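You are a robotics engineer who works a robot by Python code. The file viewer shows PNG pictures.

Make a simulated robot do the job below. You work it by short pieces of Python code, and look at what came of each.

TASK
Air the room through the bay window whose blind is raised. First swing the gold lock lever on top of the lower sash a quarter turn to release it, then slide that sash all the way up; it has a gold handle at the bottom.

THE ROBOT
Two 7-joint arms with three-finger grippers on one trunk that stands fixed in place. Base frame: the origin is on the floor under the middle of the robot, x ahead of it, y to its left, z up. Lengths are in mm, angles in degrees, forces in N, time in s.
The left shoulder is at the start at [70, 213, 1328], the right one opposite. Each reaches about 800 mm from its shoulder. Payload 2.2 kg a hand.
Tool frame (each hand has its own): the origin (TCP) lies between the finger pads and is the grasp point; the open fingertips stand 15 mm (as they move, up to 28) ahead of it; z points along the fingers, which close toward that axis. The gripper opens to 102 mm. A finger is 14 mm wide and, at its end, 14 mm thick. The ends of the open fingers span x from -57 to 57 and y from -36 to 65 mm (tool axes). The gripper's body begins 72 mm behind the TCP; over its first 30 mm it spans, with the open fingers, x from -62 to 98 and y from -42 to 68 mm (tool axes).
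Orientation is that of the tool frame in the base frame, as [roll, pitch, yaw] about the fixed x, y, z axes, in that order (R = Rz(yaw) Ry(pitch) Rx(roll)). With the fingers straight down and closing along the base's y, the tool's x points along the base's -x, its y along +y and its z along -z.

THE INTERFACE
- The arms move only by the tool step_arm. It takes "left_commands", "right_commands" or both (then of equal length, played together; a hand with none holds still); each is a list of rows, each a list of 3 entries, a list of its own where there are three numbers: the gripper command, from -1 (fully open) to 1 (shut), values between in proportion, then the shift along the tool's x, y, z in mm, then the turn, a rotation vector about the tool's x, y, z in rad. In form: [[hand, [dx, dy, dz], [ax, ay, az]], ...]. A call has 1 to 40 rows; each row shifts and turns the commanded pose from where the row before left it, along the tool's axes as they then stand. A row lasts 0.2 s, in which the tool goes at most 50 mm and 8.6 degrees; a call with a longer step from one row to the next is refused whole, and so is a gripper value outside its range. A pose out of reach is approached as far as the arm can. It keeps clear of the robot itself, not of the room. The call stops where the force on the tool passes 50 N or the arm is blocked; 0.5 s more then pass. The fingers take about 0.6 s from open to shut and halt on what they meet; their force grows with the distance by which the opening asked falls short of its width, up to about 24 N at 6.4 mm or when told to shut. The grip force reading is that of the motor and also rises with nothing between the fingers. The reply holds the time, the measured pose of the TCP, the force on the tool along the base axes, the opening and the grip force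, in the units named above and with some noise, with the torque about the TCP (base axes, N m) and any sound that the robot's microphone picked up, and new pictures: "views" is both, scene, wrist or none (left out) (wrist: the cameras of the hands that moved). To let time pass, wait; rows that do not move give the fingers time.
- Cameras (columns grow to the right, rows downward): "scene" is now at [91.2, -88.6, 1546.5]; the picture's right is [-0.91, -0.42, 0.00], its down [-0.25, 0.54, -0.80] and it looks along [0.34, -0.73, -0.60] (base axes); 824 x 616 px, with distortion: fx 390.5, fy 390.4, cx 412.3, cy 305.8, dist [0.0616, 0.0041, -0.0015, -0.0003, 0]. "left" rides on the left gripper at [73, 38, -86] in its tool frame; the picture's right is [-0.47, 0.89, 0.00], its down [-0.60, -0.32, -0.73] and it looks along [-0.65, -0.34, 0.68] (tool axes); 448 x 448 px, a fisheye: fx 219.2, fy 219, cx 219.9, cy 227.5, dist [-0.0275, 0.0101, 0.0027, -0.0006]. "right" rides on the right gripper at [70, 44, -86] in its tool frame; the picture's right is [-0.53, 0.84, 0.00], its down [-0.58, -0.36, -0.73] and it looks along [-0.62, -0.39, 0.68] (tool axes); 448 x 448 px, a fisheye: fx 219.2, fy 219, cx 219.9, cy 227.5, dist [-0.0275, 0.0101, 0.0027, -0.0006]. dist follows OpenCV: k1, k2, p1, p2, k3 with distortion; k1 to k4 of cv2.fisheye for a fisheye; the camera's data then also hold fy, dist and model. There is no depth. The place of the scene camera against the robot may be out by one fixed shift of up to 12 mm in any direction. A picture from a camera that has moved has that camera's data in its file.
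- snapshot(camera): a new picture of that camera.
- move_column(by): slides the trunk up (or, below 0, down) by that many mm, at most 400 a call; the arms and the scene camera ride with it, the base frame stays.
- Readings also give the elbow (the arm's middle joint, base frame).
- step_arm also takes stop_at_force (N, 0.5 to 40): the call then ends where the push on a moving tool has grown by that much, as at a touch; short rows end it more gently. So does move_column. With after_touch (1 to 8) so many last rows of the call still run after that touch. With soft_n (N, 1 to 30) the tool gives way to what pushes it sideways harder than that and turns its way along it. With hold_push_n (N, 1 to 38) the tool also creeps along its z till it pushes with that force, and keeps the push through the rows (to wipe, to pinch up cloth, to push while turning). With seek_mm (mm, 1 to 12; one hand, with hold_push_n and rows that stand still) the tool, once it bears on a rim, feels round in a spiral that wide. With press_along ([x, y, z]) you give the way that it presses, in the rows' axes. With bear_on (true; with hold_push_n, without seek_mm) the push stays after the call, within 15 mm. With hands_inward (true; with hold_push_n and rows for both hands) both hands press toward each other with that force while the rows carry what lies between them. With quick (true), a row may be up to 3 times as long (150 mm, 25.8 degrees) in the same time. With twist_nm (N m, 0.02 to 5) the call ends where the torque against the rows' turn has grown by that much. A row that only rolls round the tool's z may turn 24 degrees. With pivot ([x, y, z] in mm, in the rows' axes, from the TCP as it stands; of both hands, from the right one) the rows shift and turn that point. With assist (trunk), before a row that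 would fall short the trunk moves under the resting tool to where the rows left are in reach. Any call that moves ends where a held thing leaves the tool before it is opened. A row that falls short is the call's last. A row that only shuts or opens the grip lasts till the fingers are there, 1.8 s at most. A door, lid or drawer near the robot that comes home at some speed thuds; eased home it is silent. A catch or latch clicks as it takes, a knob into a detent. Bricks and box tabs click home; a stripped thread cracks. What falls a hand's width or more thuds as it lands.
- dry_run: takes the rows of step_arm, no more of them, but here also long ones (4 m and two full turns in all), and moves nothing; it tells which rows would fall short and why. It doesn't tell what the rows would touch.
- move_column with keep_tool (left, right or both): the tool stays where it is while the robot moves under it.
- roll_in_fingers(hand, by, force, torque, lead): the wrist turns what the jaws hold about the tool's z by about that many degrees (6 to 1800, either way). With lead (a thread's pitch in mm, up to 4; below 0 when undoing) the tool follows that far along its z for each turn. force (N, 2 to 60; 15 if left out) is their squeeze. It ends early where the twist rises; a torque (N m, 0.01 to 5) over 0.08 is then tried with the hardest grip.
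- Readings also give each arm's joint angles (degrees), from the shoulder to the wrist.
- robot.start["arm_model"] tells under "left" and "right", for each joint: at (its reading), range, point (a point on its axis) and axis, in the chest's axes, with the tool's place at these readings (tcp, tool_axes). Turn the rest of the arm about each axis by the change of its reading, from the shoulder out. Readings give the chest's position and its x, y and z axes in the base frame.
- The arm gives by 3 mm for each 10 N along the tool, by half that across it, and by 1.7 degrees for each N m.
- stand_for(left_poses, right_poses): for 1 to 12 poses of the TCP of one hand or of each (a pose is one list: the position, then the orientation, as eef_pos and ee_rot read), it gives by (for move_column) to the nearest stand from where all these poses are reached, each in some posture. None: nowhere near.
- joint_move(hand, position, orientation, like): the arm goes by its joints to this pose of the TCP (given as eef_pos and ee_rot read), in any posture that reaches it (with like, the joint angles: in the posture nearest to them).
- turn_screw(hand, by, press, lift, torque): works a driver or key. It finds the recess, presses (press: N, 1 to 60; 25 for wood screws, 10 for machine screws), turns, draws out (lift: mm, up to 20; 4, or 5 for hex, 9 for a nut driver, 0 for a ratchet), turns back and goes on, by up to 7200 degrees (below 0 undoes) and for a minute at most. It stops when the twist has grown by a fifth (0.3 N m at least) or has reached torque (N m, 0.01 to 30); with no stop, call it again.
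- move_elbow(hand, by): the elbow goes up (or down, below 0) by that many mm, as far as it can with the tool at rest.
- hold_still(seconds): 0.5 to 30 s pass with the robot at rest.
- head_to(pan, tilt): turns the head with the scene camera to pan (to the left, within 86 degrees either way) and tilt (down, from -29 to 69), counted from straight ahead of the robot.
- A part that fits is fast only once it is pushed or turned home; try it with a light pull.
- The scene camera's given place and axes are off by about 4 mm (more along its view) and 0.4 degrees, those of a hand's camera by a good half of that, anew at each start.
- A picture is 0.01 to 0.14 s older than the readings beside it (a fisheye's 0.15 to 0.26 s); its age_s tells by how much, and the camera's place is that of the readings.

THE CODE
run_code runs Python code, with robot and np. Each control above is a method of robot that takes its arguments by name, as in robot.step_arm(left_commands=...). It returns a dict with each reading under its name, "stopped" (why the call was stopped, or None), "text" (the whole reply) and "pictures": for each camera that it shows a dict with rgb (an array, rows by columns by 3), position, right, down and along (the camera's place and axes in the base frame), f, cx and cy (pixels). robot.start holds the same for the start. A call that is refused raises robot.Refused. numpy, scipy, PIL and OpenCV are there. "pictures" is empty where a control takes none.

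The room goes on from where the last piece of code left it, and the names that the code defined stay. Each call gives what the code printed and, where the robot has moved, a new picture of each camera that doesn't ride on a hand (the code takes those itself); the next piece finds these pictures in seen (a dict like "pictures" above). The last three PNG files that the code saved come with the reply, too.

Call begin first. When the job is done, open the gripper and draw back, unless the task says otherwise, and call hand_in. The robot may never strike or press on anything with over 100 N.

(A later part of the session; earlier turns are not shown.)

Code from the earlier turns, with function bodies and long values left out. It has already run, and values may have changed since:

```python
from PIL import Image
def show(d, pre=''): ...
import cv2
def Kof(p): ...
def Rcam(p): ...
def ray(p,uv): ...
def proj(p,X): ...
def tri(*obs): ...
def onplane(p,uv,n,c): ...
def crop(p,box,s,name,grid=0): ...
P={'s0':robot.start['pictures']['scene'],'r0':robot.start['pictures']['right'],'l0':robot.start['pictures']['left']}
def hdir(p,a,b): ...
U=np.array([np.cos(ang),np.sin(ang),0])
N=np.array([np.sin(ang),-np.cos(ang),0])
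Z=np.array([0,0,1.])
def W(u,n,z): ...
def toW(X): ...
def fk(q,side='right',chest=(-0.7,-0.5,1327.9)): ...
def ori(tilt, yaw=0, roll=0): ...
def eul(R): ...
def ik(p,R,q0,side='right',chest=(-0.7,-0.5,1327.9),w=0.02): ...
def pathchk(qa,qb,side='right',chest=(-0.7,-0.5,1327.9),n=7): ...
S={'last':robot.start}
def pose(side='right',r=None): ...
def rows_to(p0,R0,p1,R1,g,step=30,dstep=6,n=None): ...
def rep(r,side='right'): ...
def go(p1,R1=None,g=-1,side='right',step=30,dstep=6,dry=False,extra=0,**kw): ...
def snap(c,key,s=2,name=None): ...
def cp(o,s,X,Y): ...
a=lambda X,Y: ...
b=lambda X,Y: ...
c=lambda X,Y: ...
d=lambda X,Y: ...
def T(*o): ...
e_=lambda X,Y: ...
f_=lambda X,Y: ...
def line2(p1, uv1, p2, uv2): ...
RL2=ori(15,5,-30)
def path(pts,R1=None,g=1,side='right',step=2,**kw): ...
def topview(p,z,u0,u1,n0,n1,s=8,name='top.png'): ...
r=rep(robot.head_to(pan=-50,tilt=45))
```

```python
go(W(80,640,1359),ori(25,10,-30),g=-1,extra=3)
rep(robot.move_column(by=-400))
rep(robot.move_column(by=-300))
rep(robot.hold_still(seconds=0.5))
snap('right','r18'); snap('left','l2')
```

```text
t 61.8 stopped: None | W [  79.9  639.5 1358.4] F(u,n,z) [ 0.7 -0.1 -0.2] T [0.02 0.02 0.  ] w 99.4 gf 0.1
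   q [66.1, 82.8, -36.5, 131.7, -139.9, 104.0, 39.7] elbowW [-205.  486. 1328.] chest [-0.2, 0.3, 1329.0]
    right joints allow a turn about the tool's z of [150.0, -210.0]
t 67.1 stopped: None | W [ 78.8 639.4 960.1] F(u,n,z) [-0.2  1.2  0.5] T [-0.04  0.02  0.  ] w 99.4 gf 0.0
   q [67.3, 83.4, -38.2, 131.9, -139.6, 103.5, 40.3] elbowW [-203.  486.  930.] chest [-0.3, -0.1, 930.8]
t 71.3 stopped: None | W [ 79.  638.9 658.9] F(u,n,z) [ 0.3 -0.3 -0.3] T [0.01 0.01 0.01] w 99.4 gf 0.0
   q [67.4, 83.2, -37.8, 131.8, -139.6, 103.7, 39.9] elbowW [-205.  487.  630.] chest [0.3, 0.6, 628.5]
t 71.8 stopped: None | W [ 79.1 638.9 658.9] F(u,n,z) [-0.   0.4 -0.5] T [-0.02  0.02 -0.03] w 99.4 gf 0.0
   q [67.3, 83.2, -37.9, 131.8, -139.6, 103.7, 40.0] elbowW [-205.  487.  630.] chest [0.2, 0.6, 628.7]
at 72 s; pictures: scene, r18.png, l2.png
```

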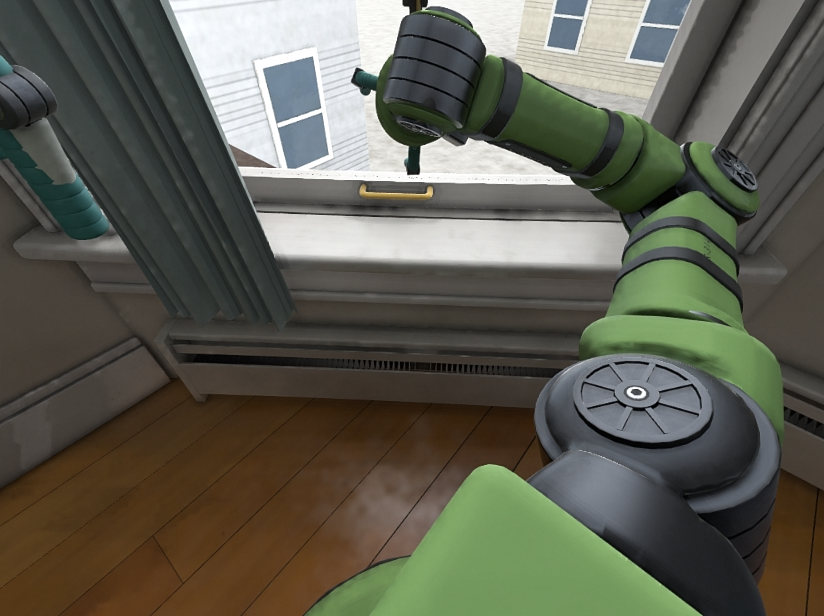

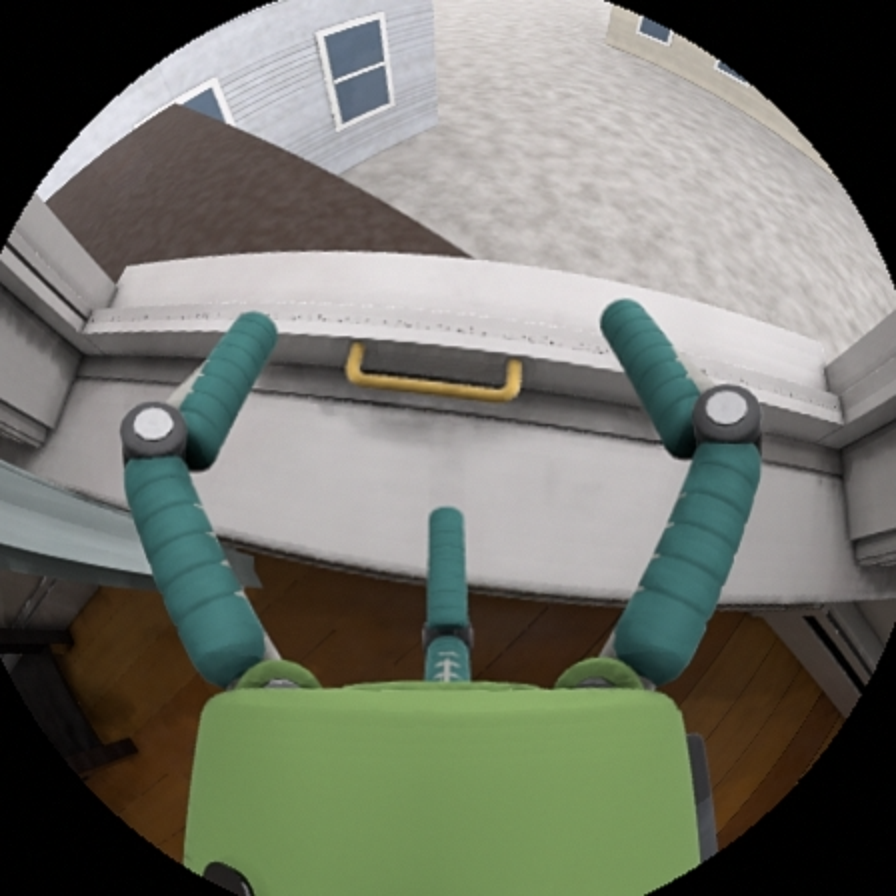

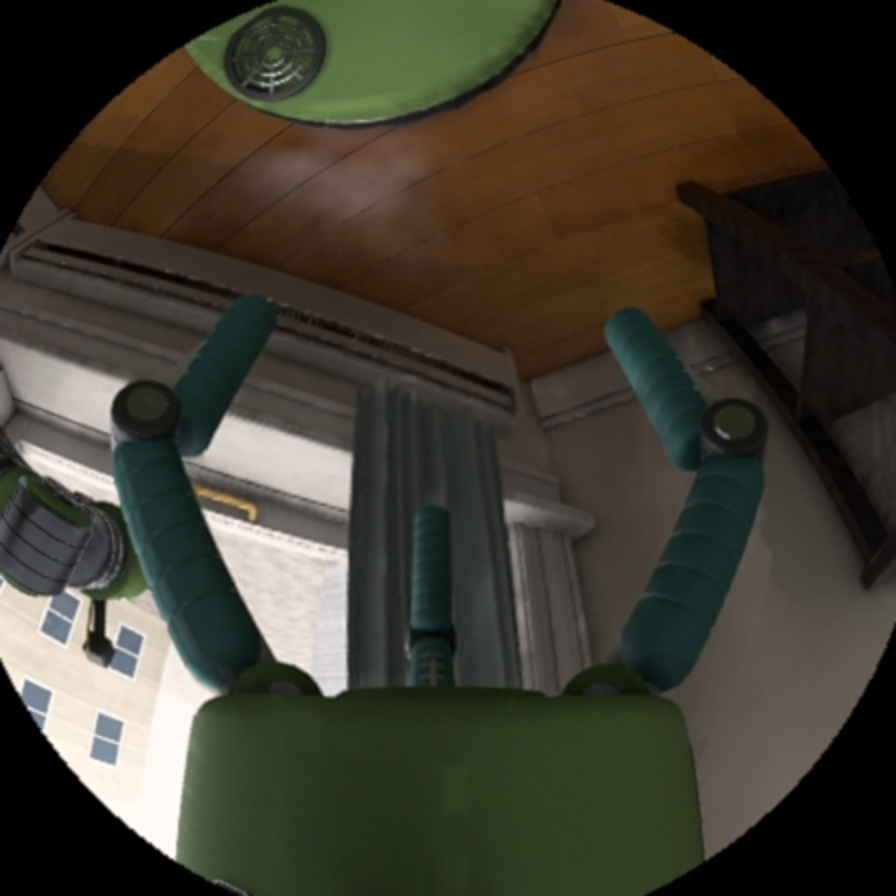

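```python
P['s3']=seen['scene']
go(W(120,620,570),ori(25,10,-30),g=-1,step=20,extra=2)
rep(robot.hold_still(seconds=0.5))
snap('right','r19')
crop(P['s3'],(340,160,460,280),8,'a.png')
crop(P['r18'],(160,150,280,230),8,'b.png')
crop(P['r19'],(160,90,320,210),6,'c.png')
```

```text
t 73.4 stopped: None | W [121.8 619.6 570.6] F(u,n,z) [-0.   0.2  0.8] T [ 0.    0.01 -0.02] w 99.4 gf 0.1
   q [56.4, 77.6, -46.5, 136.4, -154.1, 103.4, 52.9] elbowW [-179.  495.  597.] chest [0.2, 0.6, 628.7]
    right joints allow a turn about the tool's z of [130.0, -230.0]
t 73.9 stopped: None | W [121.9 619.6 570.5] F(u,n,z) [0.1 1.2 0.3] T [ 0.02 -0.03  0.02] w 99.4 gf 0.1
   q [56.4, 77.6, -46.4, 136.4, -154.0, 103.4, 52.8] elbowW [-179.  495.  597.] chest [0.2, 0.6, 628.7]
at 74 s; pictures: scene, a.png, b.png, c.png
```

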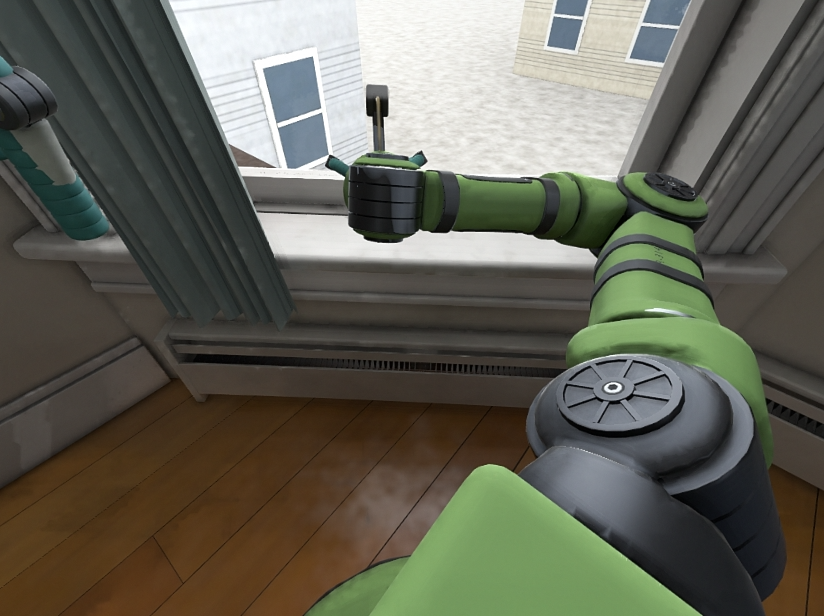

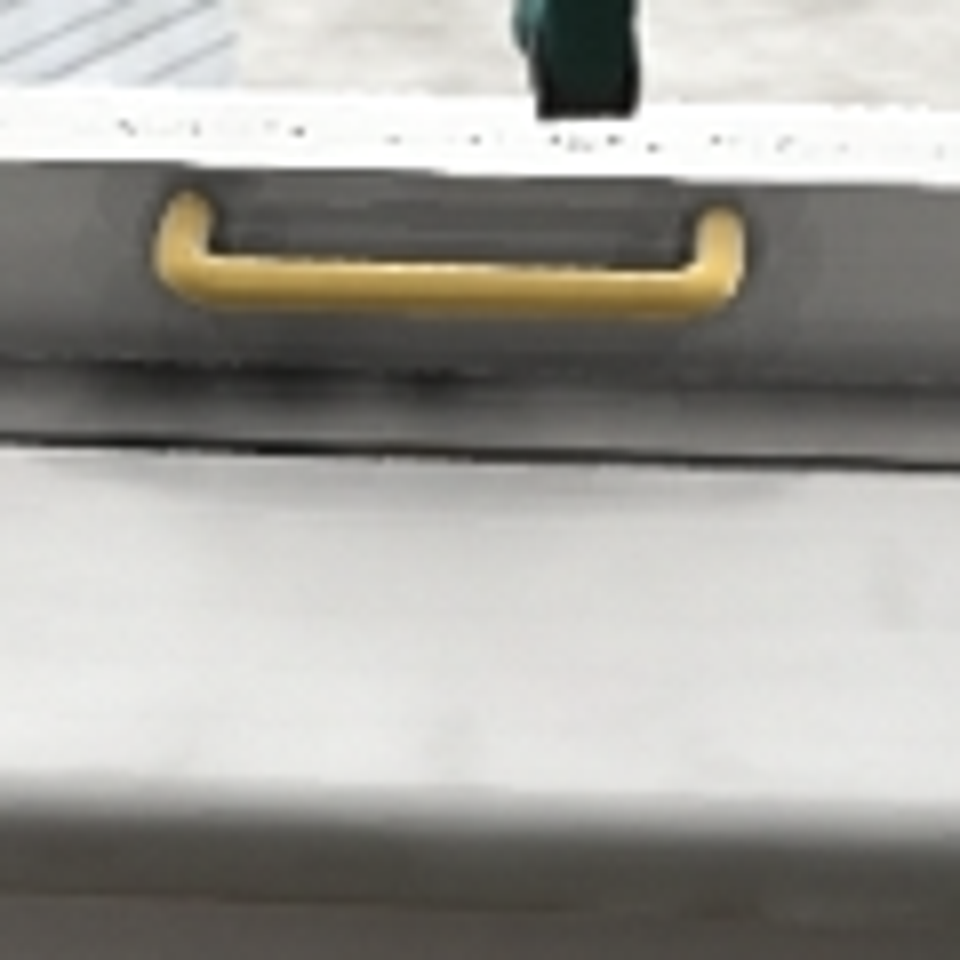

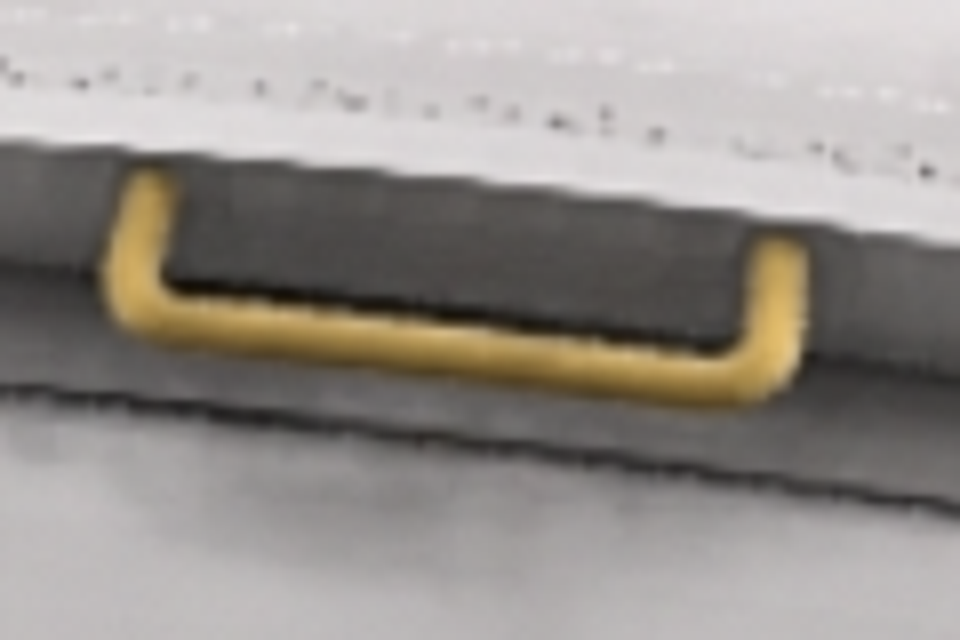

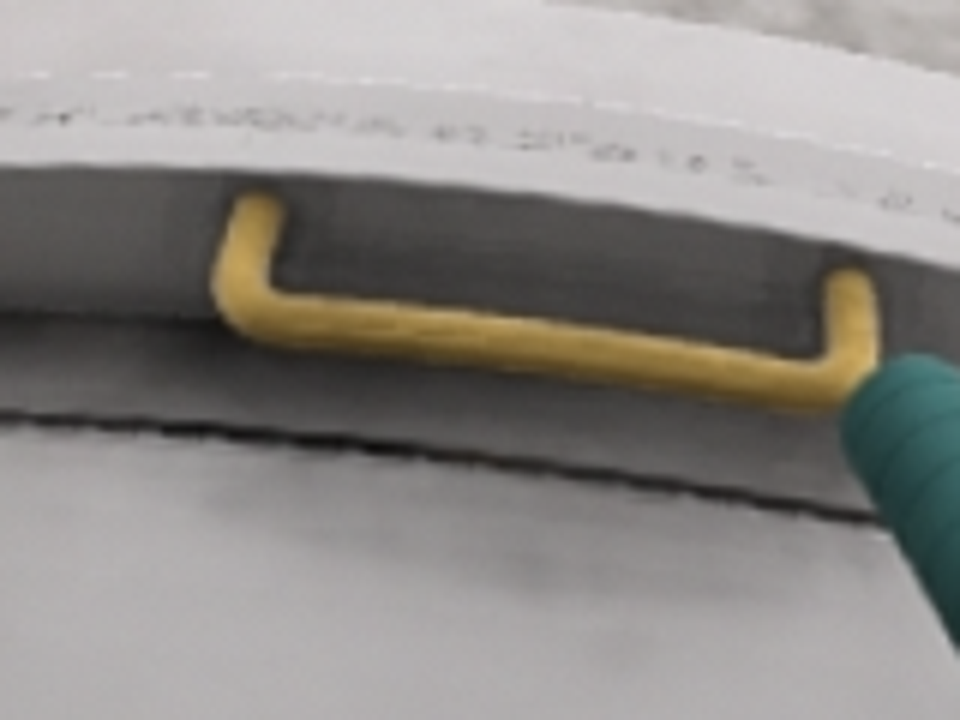

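```python
A_=lambda X,Y:(P['s3'],cp((340,160),8,X,Y))
B_=lambda X,Y:(P['r18'],cp((160,150),8,X,Y))
C_=lambda X,Y:(P['r19'],cp((160,90),6,X,Y))
print('postL',T(B_(151,190),C_(260,212)),T(A_(190,212),B_(151,190),C_(260,212)))
print('postR',T(B_(780,258),C_(848,288)),T(A_(720,228),B_(780,258),C_(848,288)))
print('bar',line2(*B_(450,352),*C_(550,348)),line2(*B_(450,352),*A_(450,288)),line2(*C_(550,348),*A_(450,288)), line2(*B_(450,352),P['s2'],(400,596)))
print('rail top',line2(*B_(450,178),*C_(550,195)),line2(*B_(450,178),*A_(450,174)))
print('rail bottom',line2(*B_(450,318),*C_(550,355)),line2(*B_(450,318),*A_(450,376)))
print('sill back',line2(*B_(450,442),*C_(550,470)),line2(*B_(450,442),*A_(450,458)))
print('sill front',line2(P['r18'],(200,287),*A_(450,800)))
for n in [758,762,766]: print(n,[toW(onplane(*o,N,n)).round(1) for o in [B_(151,190),C_(260,212),B_(780,258),C_(848,288),C_(550,195),C_(550,355)]])
print('bar dia',np.linalg.norm(onplane(*C_(550,318),N,728)-onplane(*C_(546,376),N,728)), np.arccos(ray(*C_(550,318))[1]@ray(*C_(546,376))[1])*np.linalg.norm(P['r19']['position']-W(108,728,490)))
```

```text
postL (array([167. , 759.6, 494.5]), [0.6, 0.6]) (array([169.6, 764.9, 487.1]), [0.7, 1.0, 1.6])
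postR (array([ 49.5, 762. , 491.8]), [0.2, 0.2]) (array([ 49.7, 764.5, 487.9]), [1.8, 0.6, 1.5])
bar [106.3 734.4 490.8] [107.  736.8 485.8] [107.1 739.9 484. ] [108.8 743.5 472.3]
rail top [110.5 763.7 502.4] [111.5 767.8 496. ]
rail bottom [111.3 755.9 462.3] [113.2 762.9 448.7]
sill back [108.4 734.3 450.3] [109.3 737.4 443.1]
sill front [110.6 603.  451.2]
758 [array([166.6, 758. , 497.6]), array([165.9, 758. , 495.8]), array([ 49.9, 758. , 498.4]), array([ 51. , 758. , 496.1]), array([110.3, 758. , 508. ]), array([106.8, 758. , 459.7])]
762 [array([169. , 762. , 490.8]), array([167.2, 762. , 491.7]), array([ 49.4, 762. , 491.7]), array([ 49.7, 762. , 492. ]), array([110.4, 762. , 504.1]), array([106.8, 762. , 454.8])]
766 [array([171.4, 766. , 484. ]), array([168.5, 766. , 487.6]), array([ 48.9, 766. , 484.9]), array([ 48.4, 766. , 487.9]), array([110.4, 766. , 500.3]), array([106.8, 766. , 449.9])]
bar dia 16.567451757378844 10.845299015934431
at 74 s; pictures: none, as the robot has not moved
```

```python
RH=ori(18,0,-90)
BAR=W(108,734,490)
G=BAR-8*RH[:,2]-4*RH[:,1]
print(toW(G))
go(W(108,650,545),RH,g=0.2,dry=True)
go(W(108,650,545),RH,g=0.2,step=15,extra=1)
go(G-50*RH[:,2],RH,g=0.2,step=6,stop_at_force=5)
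rep(robot.hold_still(seconds=0.5))
snap('right','r20')
```

```text
[108.    725.155 488.668]
every row is in reach
t 76.3 stopped: None | W [106.2 650.5 544.6] F(u,n,z) [-0.5  1.  -0.4] T [-0.02 -0.    0.  ] w 38.7 gf 0.0
   q [79.3, 76.9, -83.1, 130.3, -165.0, 105.5, 6.1] elbowW [-168.  499.  618.] chest [-0.1, 0.0, 633.4]
    right joints allow a turn about the tool's z of [160.0, -180.0]
t 78.9 stopped: None | W [107.8 678.7 503.5] F(u,n,z) [ 0.1 -0.4 -0.1] T [-0.    0.02 -0.04] w 38.7 gf 0.1
   q [109.1, 74.4, -124.2, 123.8, -163.9, 95.8, 19.0] elbowW [-157.  499.  649.] chest [0.1, -0.4, 629.3]
    right joints allow a turn about the tool's z of [150.0, -200.0]
t 79.5 stopped: None | W [108.  678.8 503.5] F(u,n,z) [-1.3  0.1  0.7] T [ 0.02 -0.03  0.01] w 38.7 gf 0.1
   q [109.1, 74.4, -124.1, 123.8, -163.8, 95.8, 18.9] elbowW [-156.  505.  652.] chest [0.2, -0.5, 629.4]
at 79 s; pictures: scene, r20.png
```

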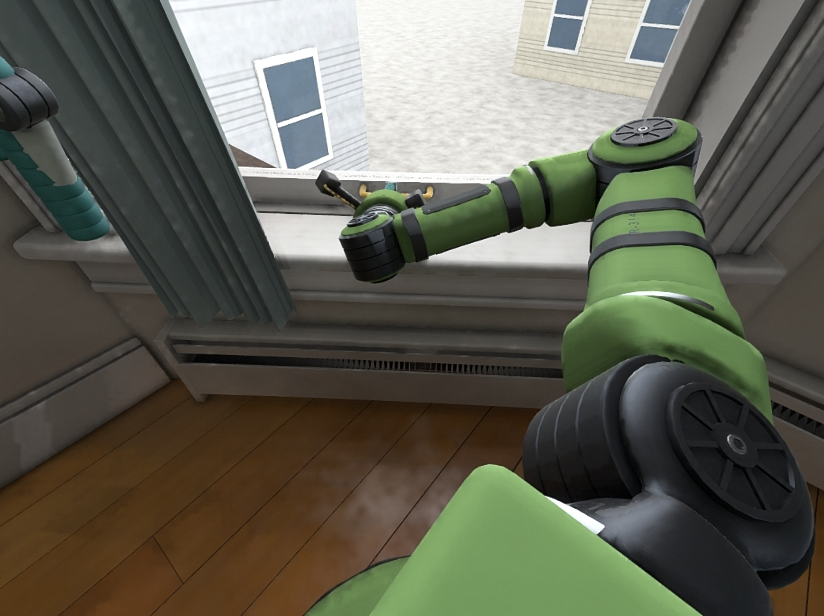

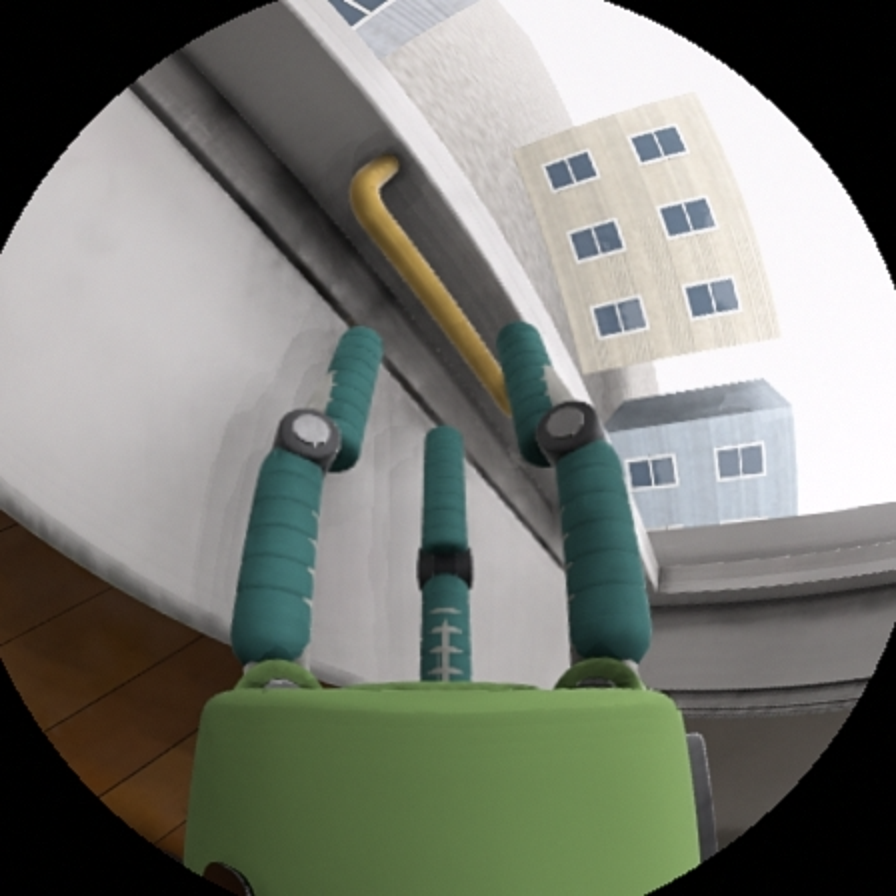

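```python
def overlay(p,pts,box,s,name):
    im=np.array(Image.fromarray(p['rgb']).crop(box).resize(((box[2]-box[0])*s,(box[3]-box[1])*s),Image.BICUBIC))
    for uv in proj(p,pts): cv2.circle(im,(int((uv[0]+.5-box[0])*s),int((uv[1]+.5-box[1])*s)),3,(255,0,0),-1)
    Image.fromarray(im).save(name)
pts=[W(u,734,490) for u in range(58,160,10)]+[W(167,762,491),W(49,762,491)]
overlay(P['r20'],pts,(140,60,300,240),5,'a.png')
D_=lambda X,Y:(P['r20'],(X,Y))
print(line2(*D_(215,146),*C_(550,348)),line2(*D_(215,146),*B_(450,352)))
```

```text
[120.4 735.4 489.5] [120.6 734.8 489.9]
at 79 s; pictures: a.png
```

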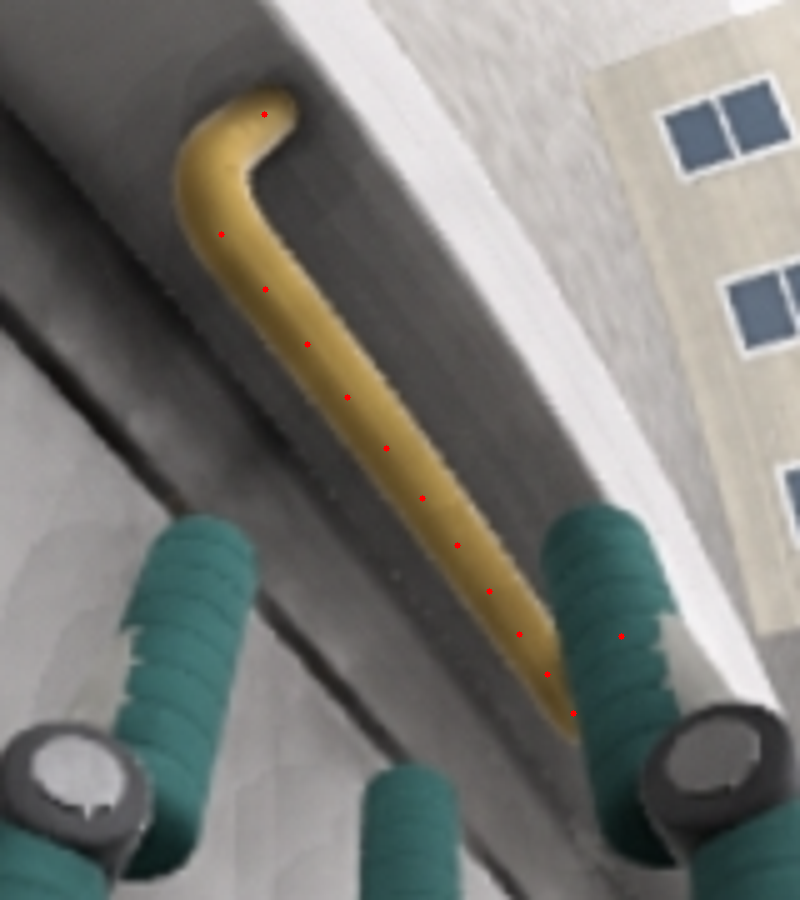

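```python
go(G,RH,g=0.2,step=3,stop_at_force=4)
snap('right','r21')
```

```text
t 83.2 stopped: None | W [109.1 725.7 489.3] F(u,n,z) [ 0.8 -0.7 -0.5] T [-0.01  0.    0.02] w 38.7 gf 0.1
   q [113.3, 72.3, -132.3, 113.5, -163.8, 85.5, 20.9] elbowW [-153.  505.  657.] chest [0.2, -0.5, 629.3]
    right joints allow a turn about the tool's z of [150.0, -190.0]
at 83 s; pictures: scene, r21.png
```

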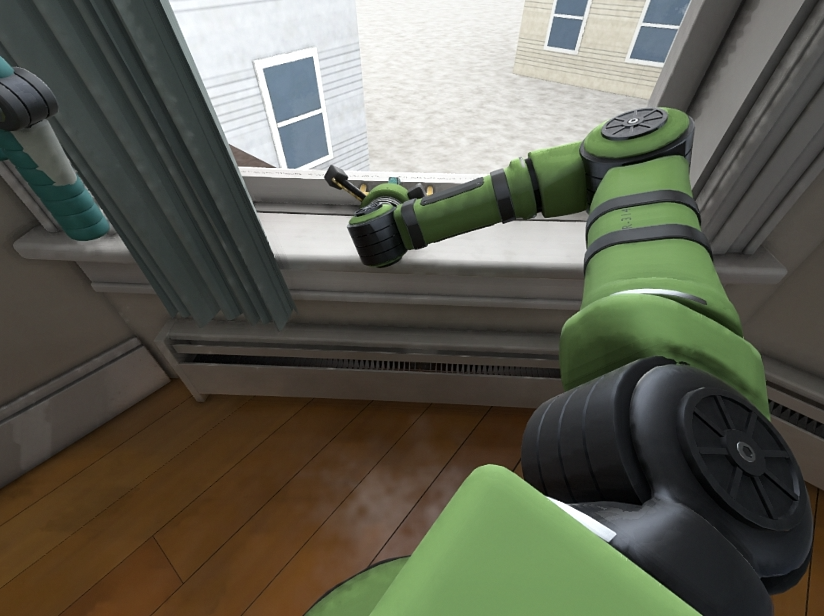

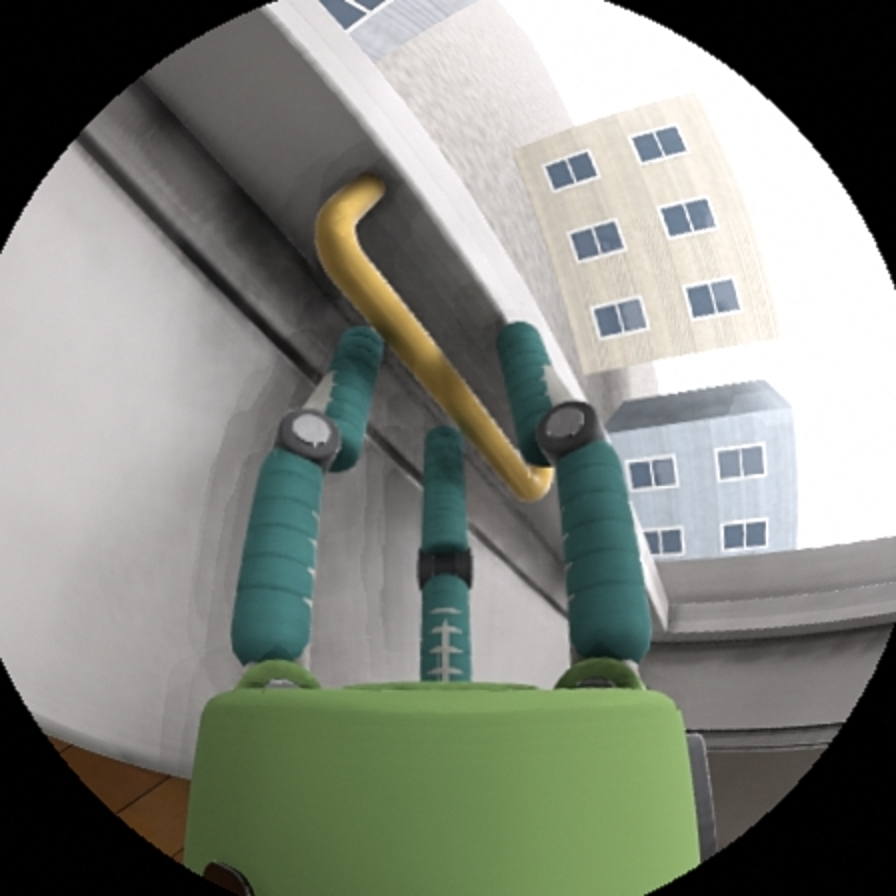

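```python
p,R=pose()
tips=[p+R@np.array([26.4*np.cos(np.radians(t)),26.4*np.sin(np.radians(t)),zz]) for t in (90,210,330) for zz in (0,10,20,27)]
overlay(P['r21'],pts+tips,(140,70,310,270),5,'a.png')
print(R.T@(BAR-p))
```

```text
[-1.115  3.251  7.687]
at 83 s; pictures: a.png
```

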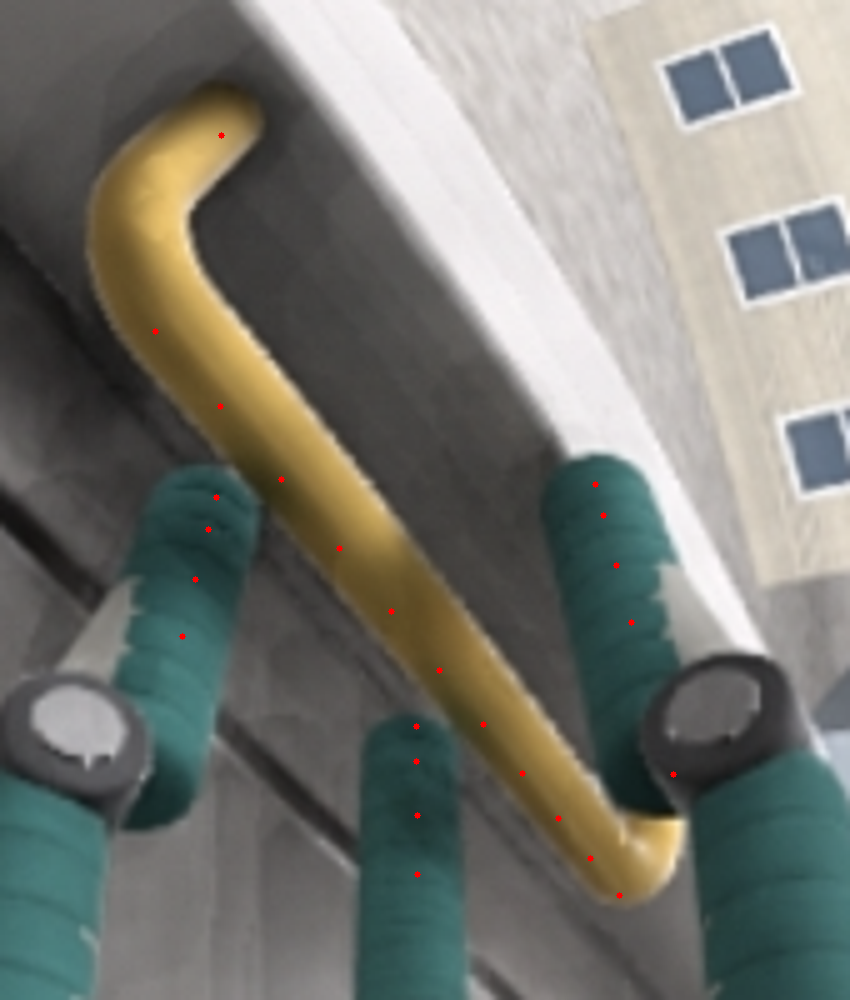

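```python
z3=[0,0,0]
rep(robot.step_arm(right_commands=[[0.5,z3,z3],[0.7,z3,z3],[1,z3,z3],[1,z3,z3],[1,z3,z3],[1,z3,z3]]))
snap('right','r22')
```

```text
t 85.0 stopped: None | W [109.1 725.2 489.9] F(u,n,z) [-0.2  0.5  2.9] T [-0.03 -0.08  0.  ] w 14.9 gf 24.1
   q [113.3, 72.2, -132.4, 113.4, -164.0, 85.6, 20.7] elbowW [-153.  505.  657.] chest [-0.0, -0.4, 629.3]
    right joints allow a turn about the tool's z of [150.0, -190.0]
at 85 s; pictures: scene, r22.png
```

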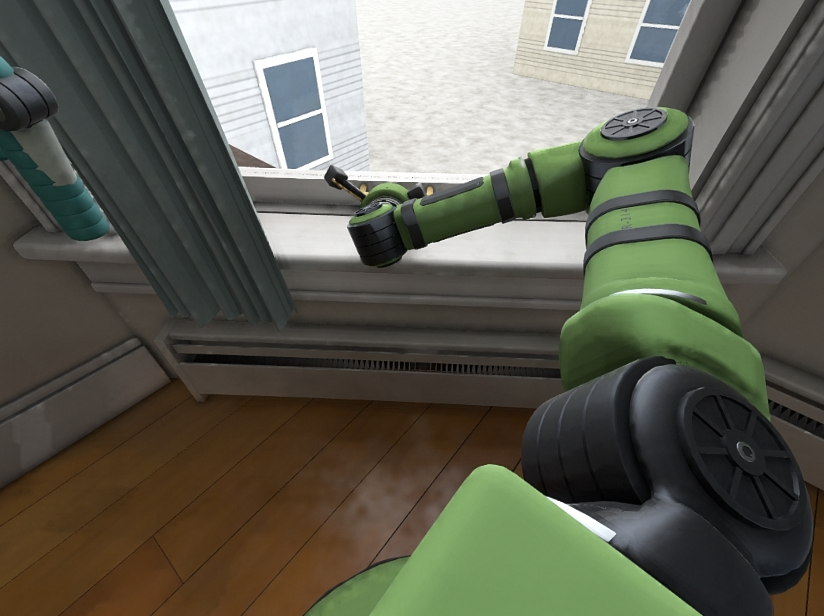

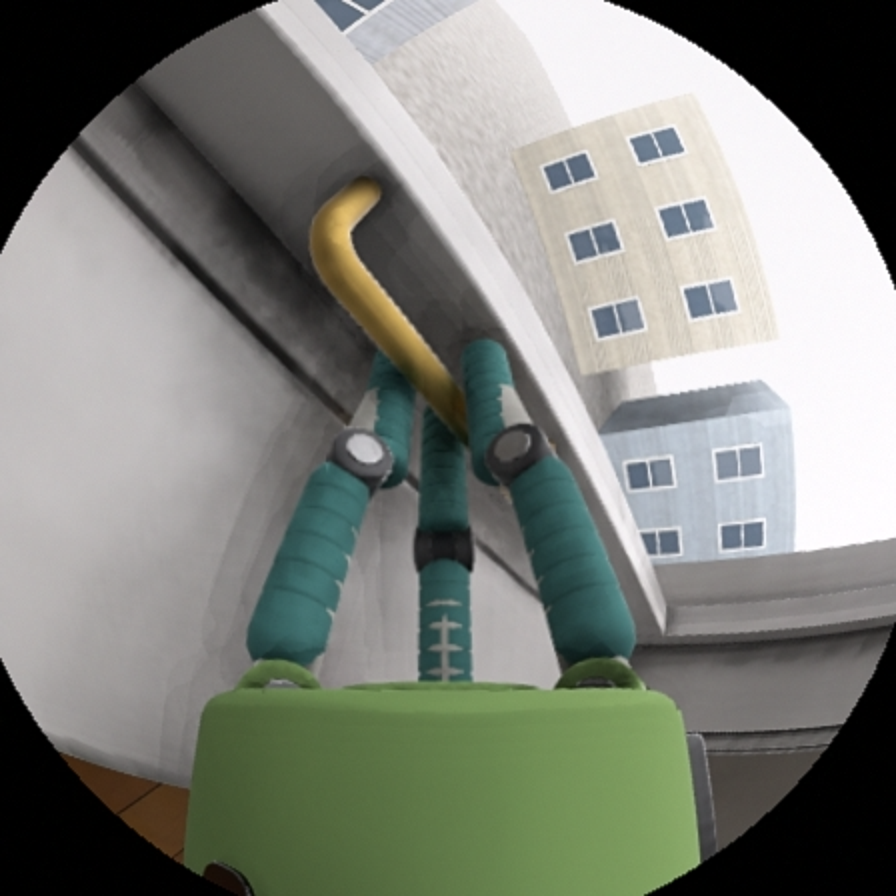

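```python
rep(robot.move_column(by=40,stop_at_force=30))
snap('right','r23')
```

```text
t 88.0 stopped: None | W [109.2 726.5 519.6] F(u,n,z) [  4.    3.5 -17.1] T [0.21 0.05 0.07] w 14.9 gf 24.3
   q [114.0, 72.1, -133.7, 113.4, -162.8, 84.7, 20.9] elbowW [-148.  505.  698.] chest [1.7, -0.3, 668.9]
at 88 s; pictures: scene, r23.png
```

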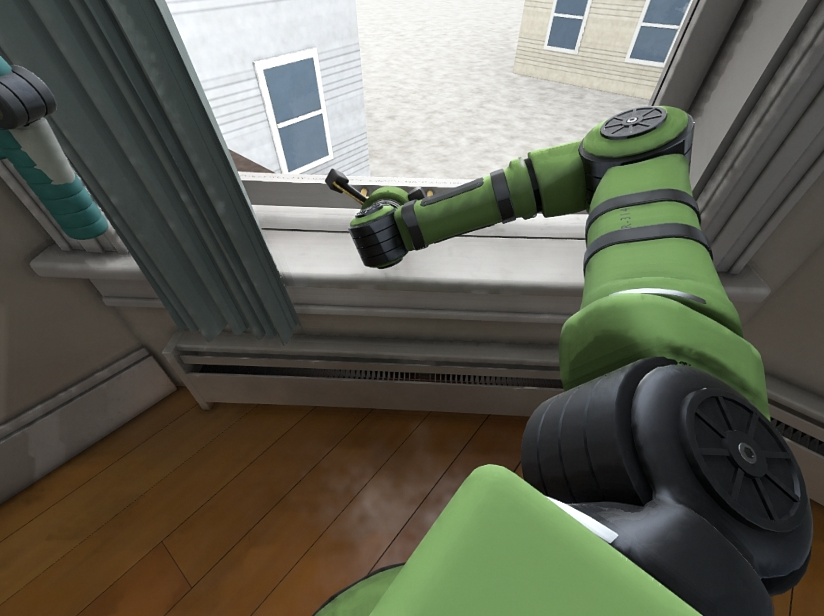

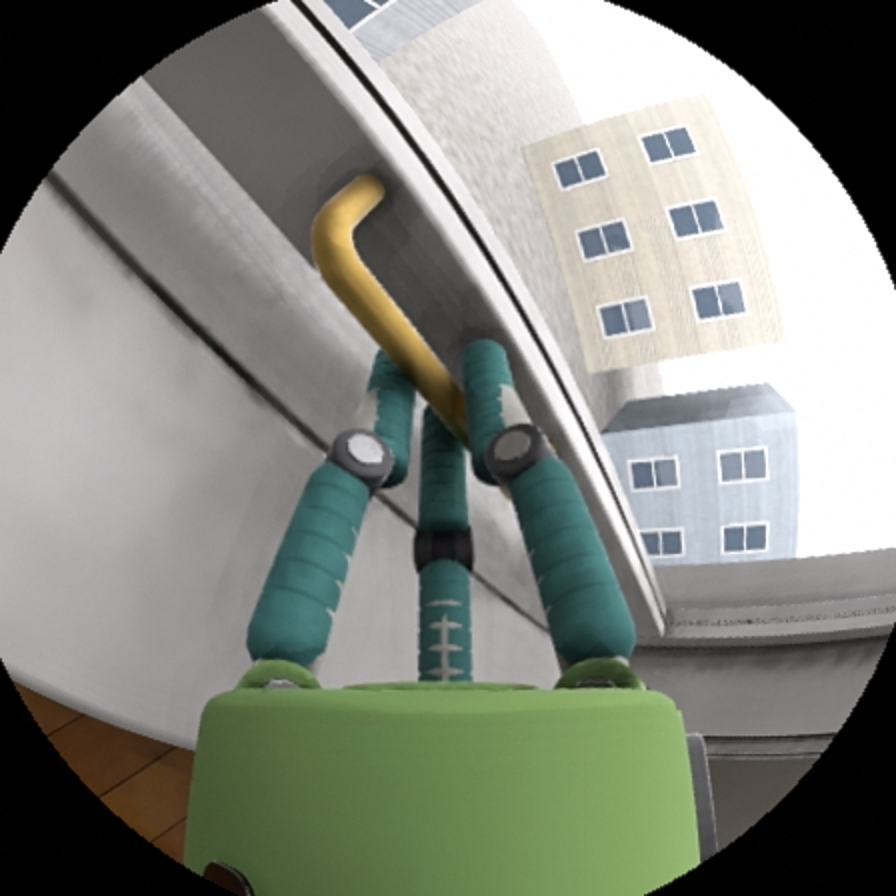

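```python
r=rep(robot.move_column(by=150,stop_at_force=12))
if not r['stopped']: r=rep(robot.move_column(by=200,stop_at_force=12))
snap('right','r24')
```

```text
t 97.9 stopped: None | W [107.6 726.3 667.9] F(u,n,z) [  3.7   2.5 -17.9] T [0.19 0.1  0.06] w 14.9 gf 24.2
   q [113.8, 72.3, -133.2, 113.6, -162.8, 84.8, 20.7] elbowW [-150.  502.  846.] chest [1.6, -1.1, 819.2]
t 111.0 stopped: None | W [109.6 725.8 869.3] F(u,n,z) [  4.2   0.5 -18.4] T [0.24 0.08 0.08] w 14.9 gf 23.8
   q [114.4, 72.2, -133.9, 113.7, -162.6, 84.8, 20.9] elbowW [-152.  503. 1045.] chest [4.3, -0.6, 1018.4]
at 111 s; pictures: scene, r24.png
```

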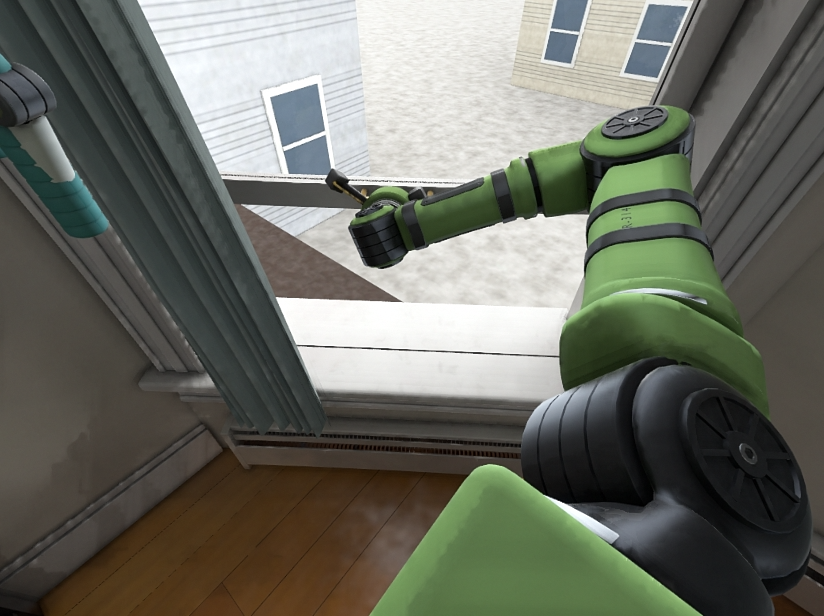

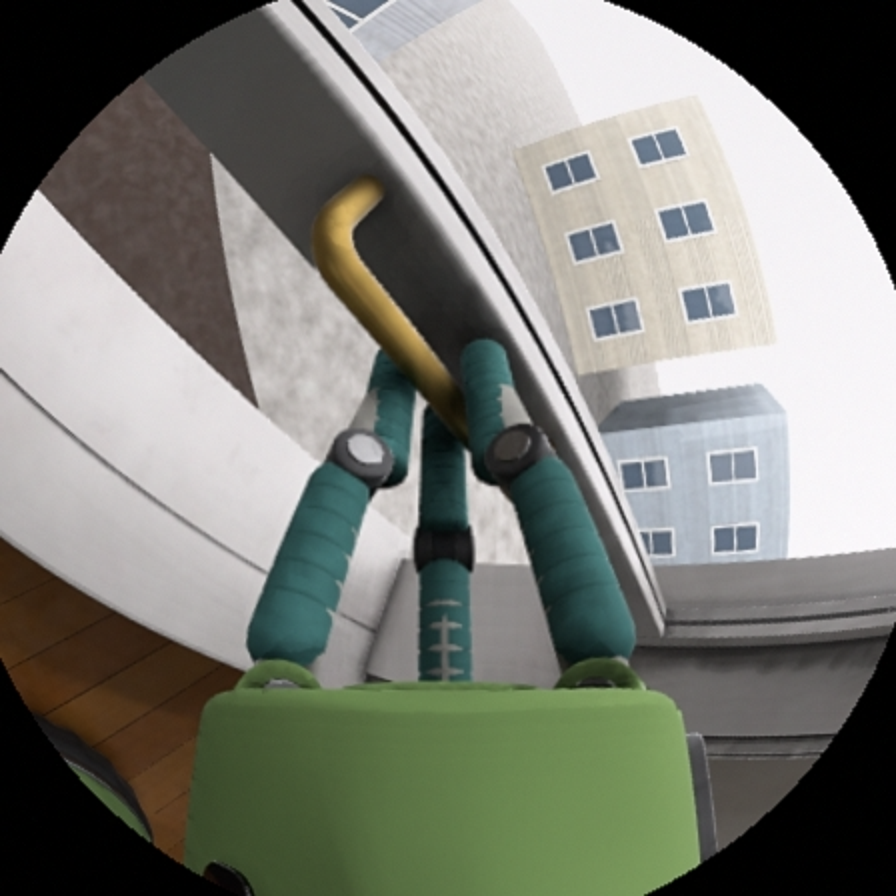

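```python
r=rep(robot.move_column(by=200,stop_at_force=12))
r=rep(robot.head_to(pan=-55,tilt=-10))
snap('right','r25')
```

```text
t 119.1 stopped: the force on the tool changed by as much as was asked; the commanded pose is now the measured one | W [109.  726.9 989.9] F(u,n,z) [  3.6   4.6 -15.4] T [ 0.16 -0.   -0.04] w 14.9 gf 23.4
   q [114.3, 72.3, -133.6, 113.7, -162.1, 84.7, 20.5] elbowW [-149.  502. 1165.] chest [4.1, -1.1, 1138.9]
t 120.7 stopped: None | W [108.9 726.9 989.9] F(u,n,z) [  3.9   3.6 -14.6] T [0.13 0.03 0.  ] w 14.9 gf 24.2
   q [114.3, 72.3, -133.5, 113.8, -162.1, 84.8, 20.5] elbowW [-149.  502. 1165.] chest [4.3, -1.3, 1138.7]
at 121 s; pictures: scene, r25.png
```

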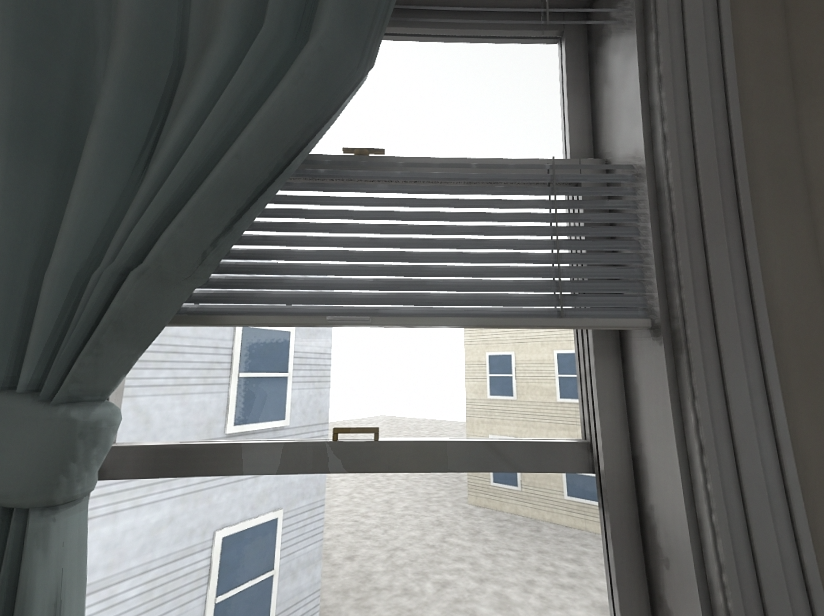

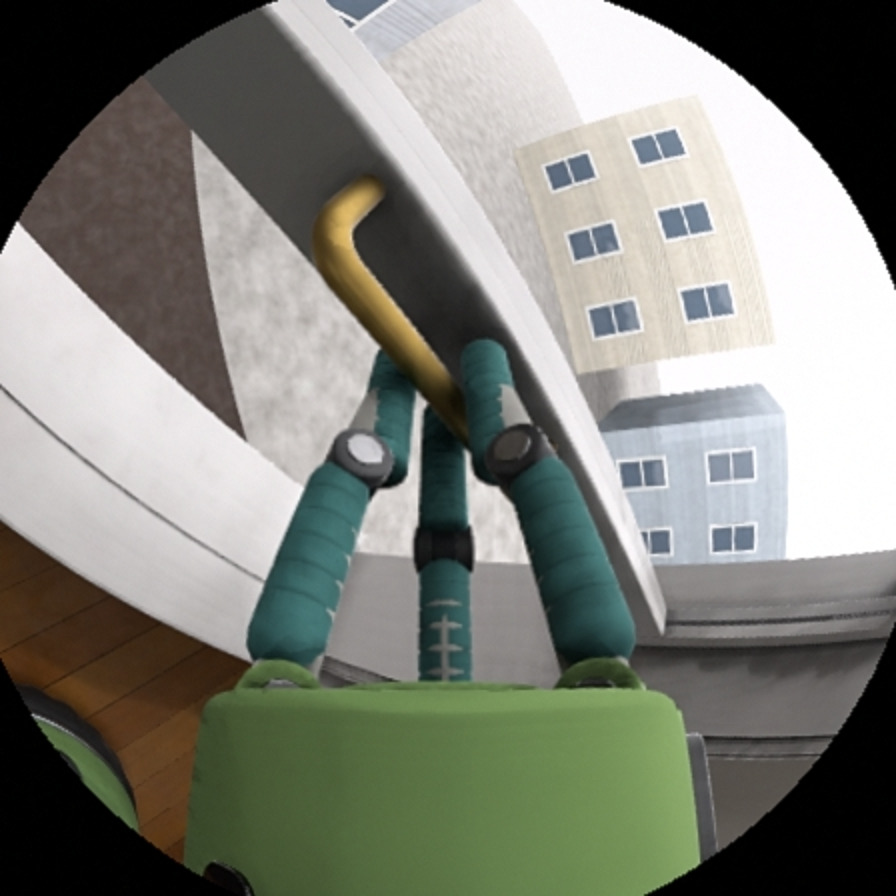

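```python
P['s4']=seen['scene']
im=P['s4']['rgb'].astype(float); im=(255*(im/255)**0.6).astype(np.uint8)
Image.fromarray(im).crop((500,0,700,260)).resize((800,1040),Image.BICUBIC).save('a.png')
Image.fromarray(im).crop((280,110,440,210)).resize((960,600),Image.BICUBIC).save('b.png')
print([toW(onplane(P['s4'],uv,N,n)).round() for uv,n in [((363,149),772),((400,156),762),((590,158),762),((470,41),800),((470,30),800),((470,443),800),((470,472),800)]])
```

```text
[array([ 106.,  772., 1831.]), array([  41.,  762., 1814.]), array([-289.,  762., 1813.]), array([ -91.,  800., 2071.]), array([ -92.,  800., 2094.]), array([ -76.,  800., 1330.]), array([ -75.,  800., 1286.])]
at 121 s; pictures: a.png, b.png
```

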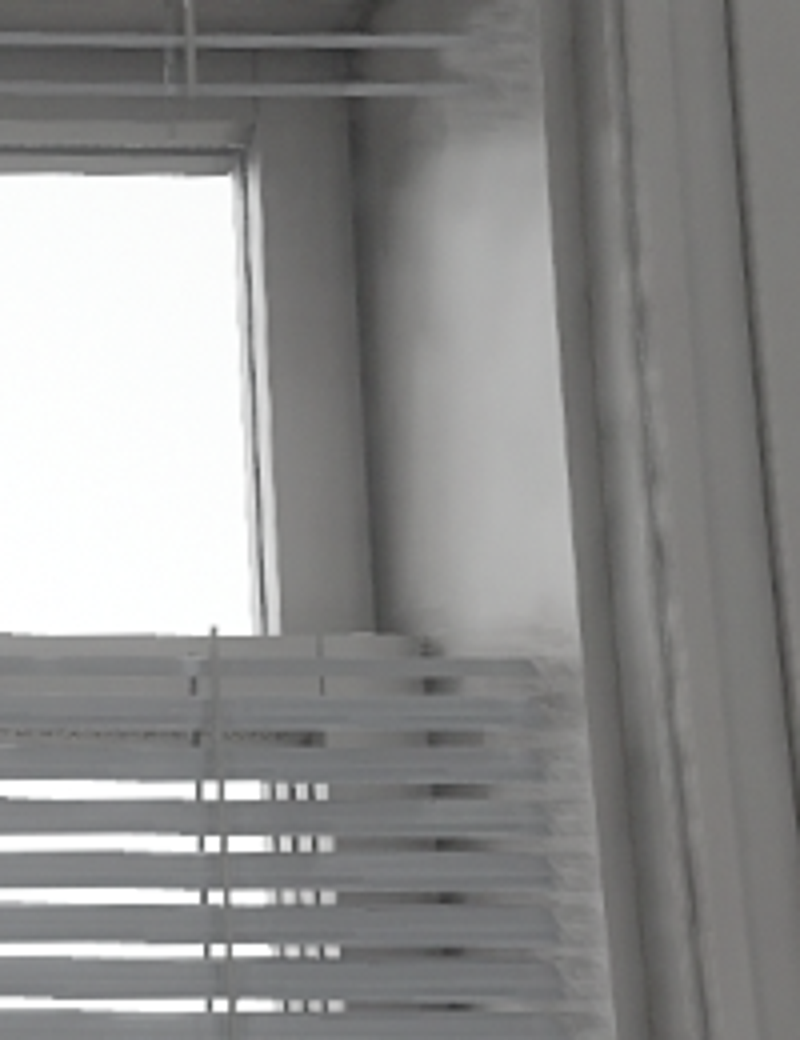

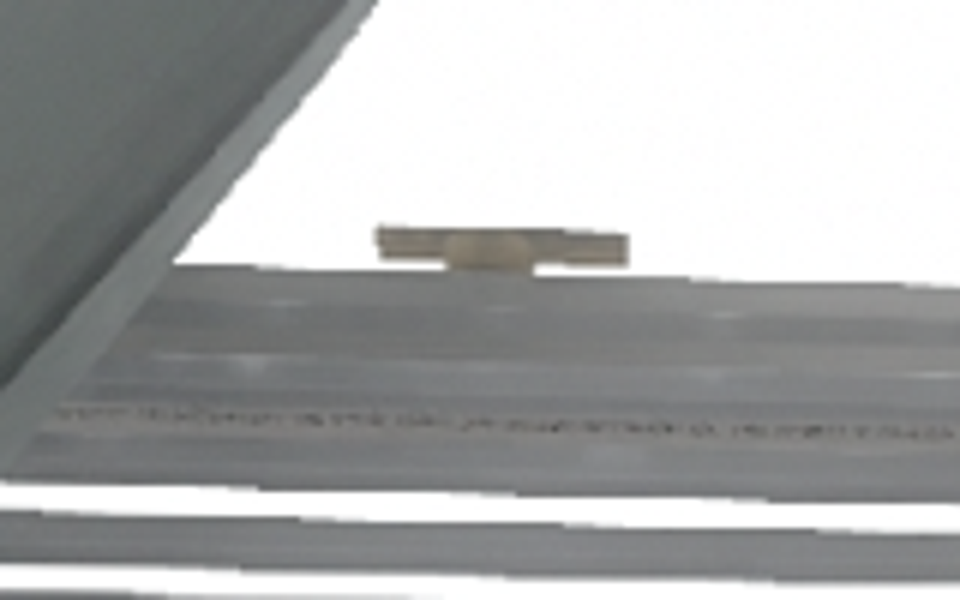

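```python
for i in range(6):
    r=robot.move_column(by=3); st=r['stopped']
    r=robot.hold_still(seconds=0.5); S['last']=r
    F=toW(r['right_force']); print(st,'chest',r['chest position'][2],'tcp',toW(r['right_eef_pos']).round(1),'F',F.round(1),'w',r['right_width'],[ (k,v) for k,v in r.items() if 'sound' in k or 'heard' in k])
    if F[2]<-33 or st: break
P['s5']=robot.snapshot(camera='scene')['pictures']['scene']
snap('right','r26')
```

```text
None chest 1143.1 tcp [108.9 726.9 990. ] F [  3.8   1.3 -19.2] w 14.9 []
None chest 1145.4 tcp [108.9 726.9 990.1] F [  2.8   0.7 -24.4] w 14.9 []
None chest 1149.2 tcp [108.9 726.9 990.2] F [  4.2   0.2 -28.7] w 14.9 []
None chest 1149.2 tcp [109.  726.9 990.2] F [  5.   -0.8 -32.4] w 14.9 []
None chest 1152.1 tcp [108.9 727.  990.3] F [  5.4  -0.2 -38. ] w 14.9 []
at 127 s; pictures: scene, r26.png
```

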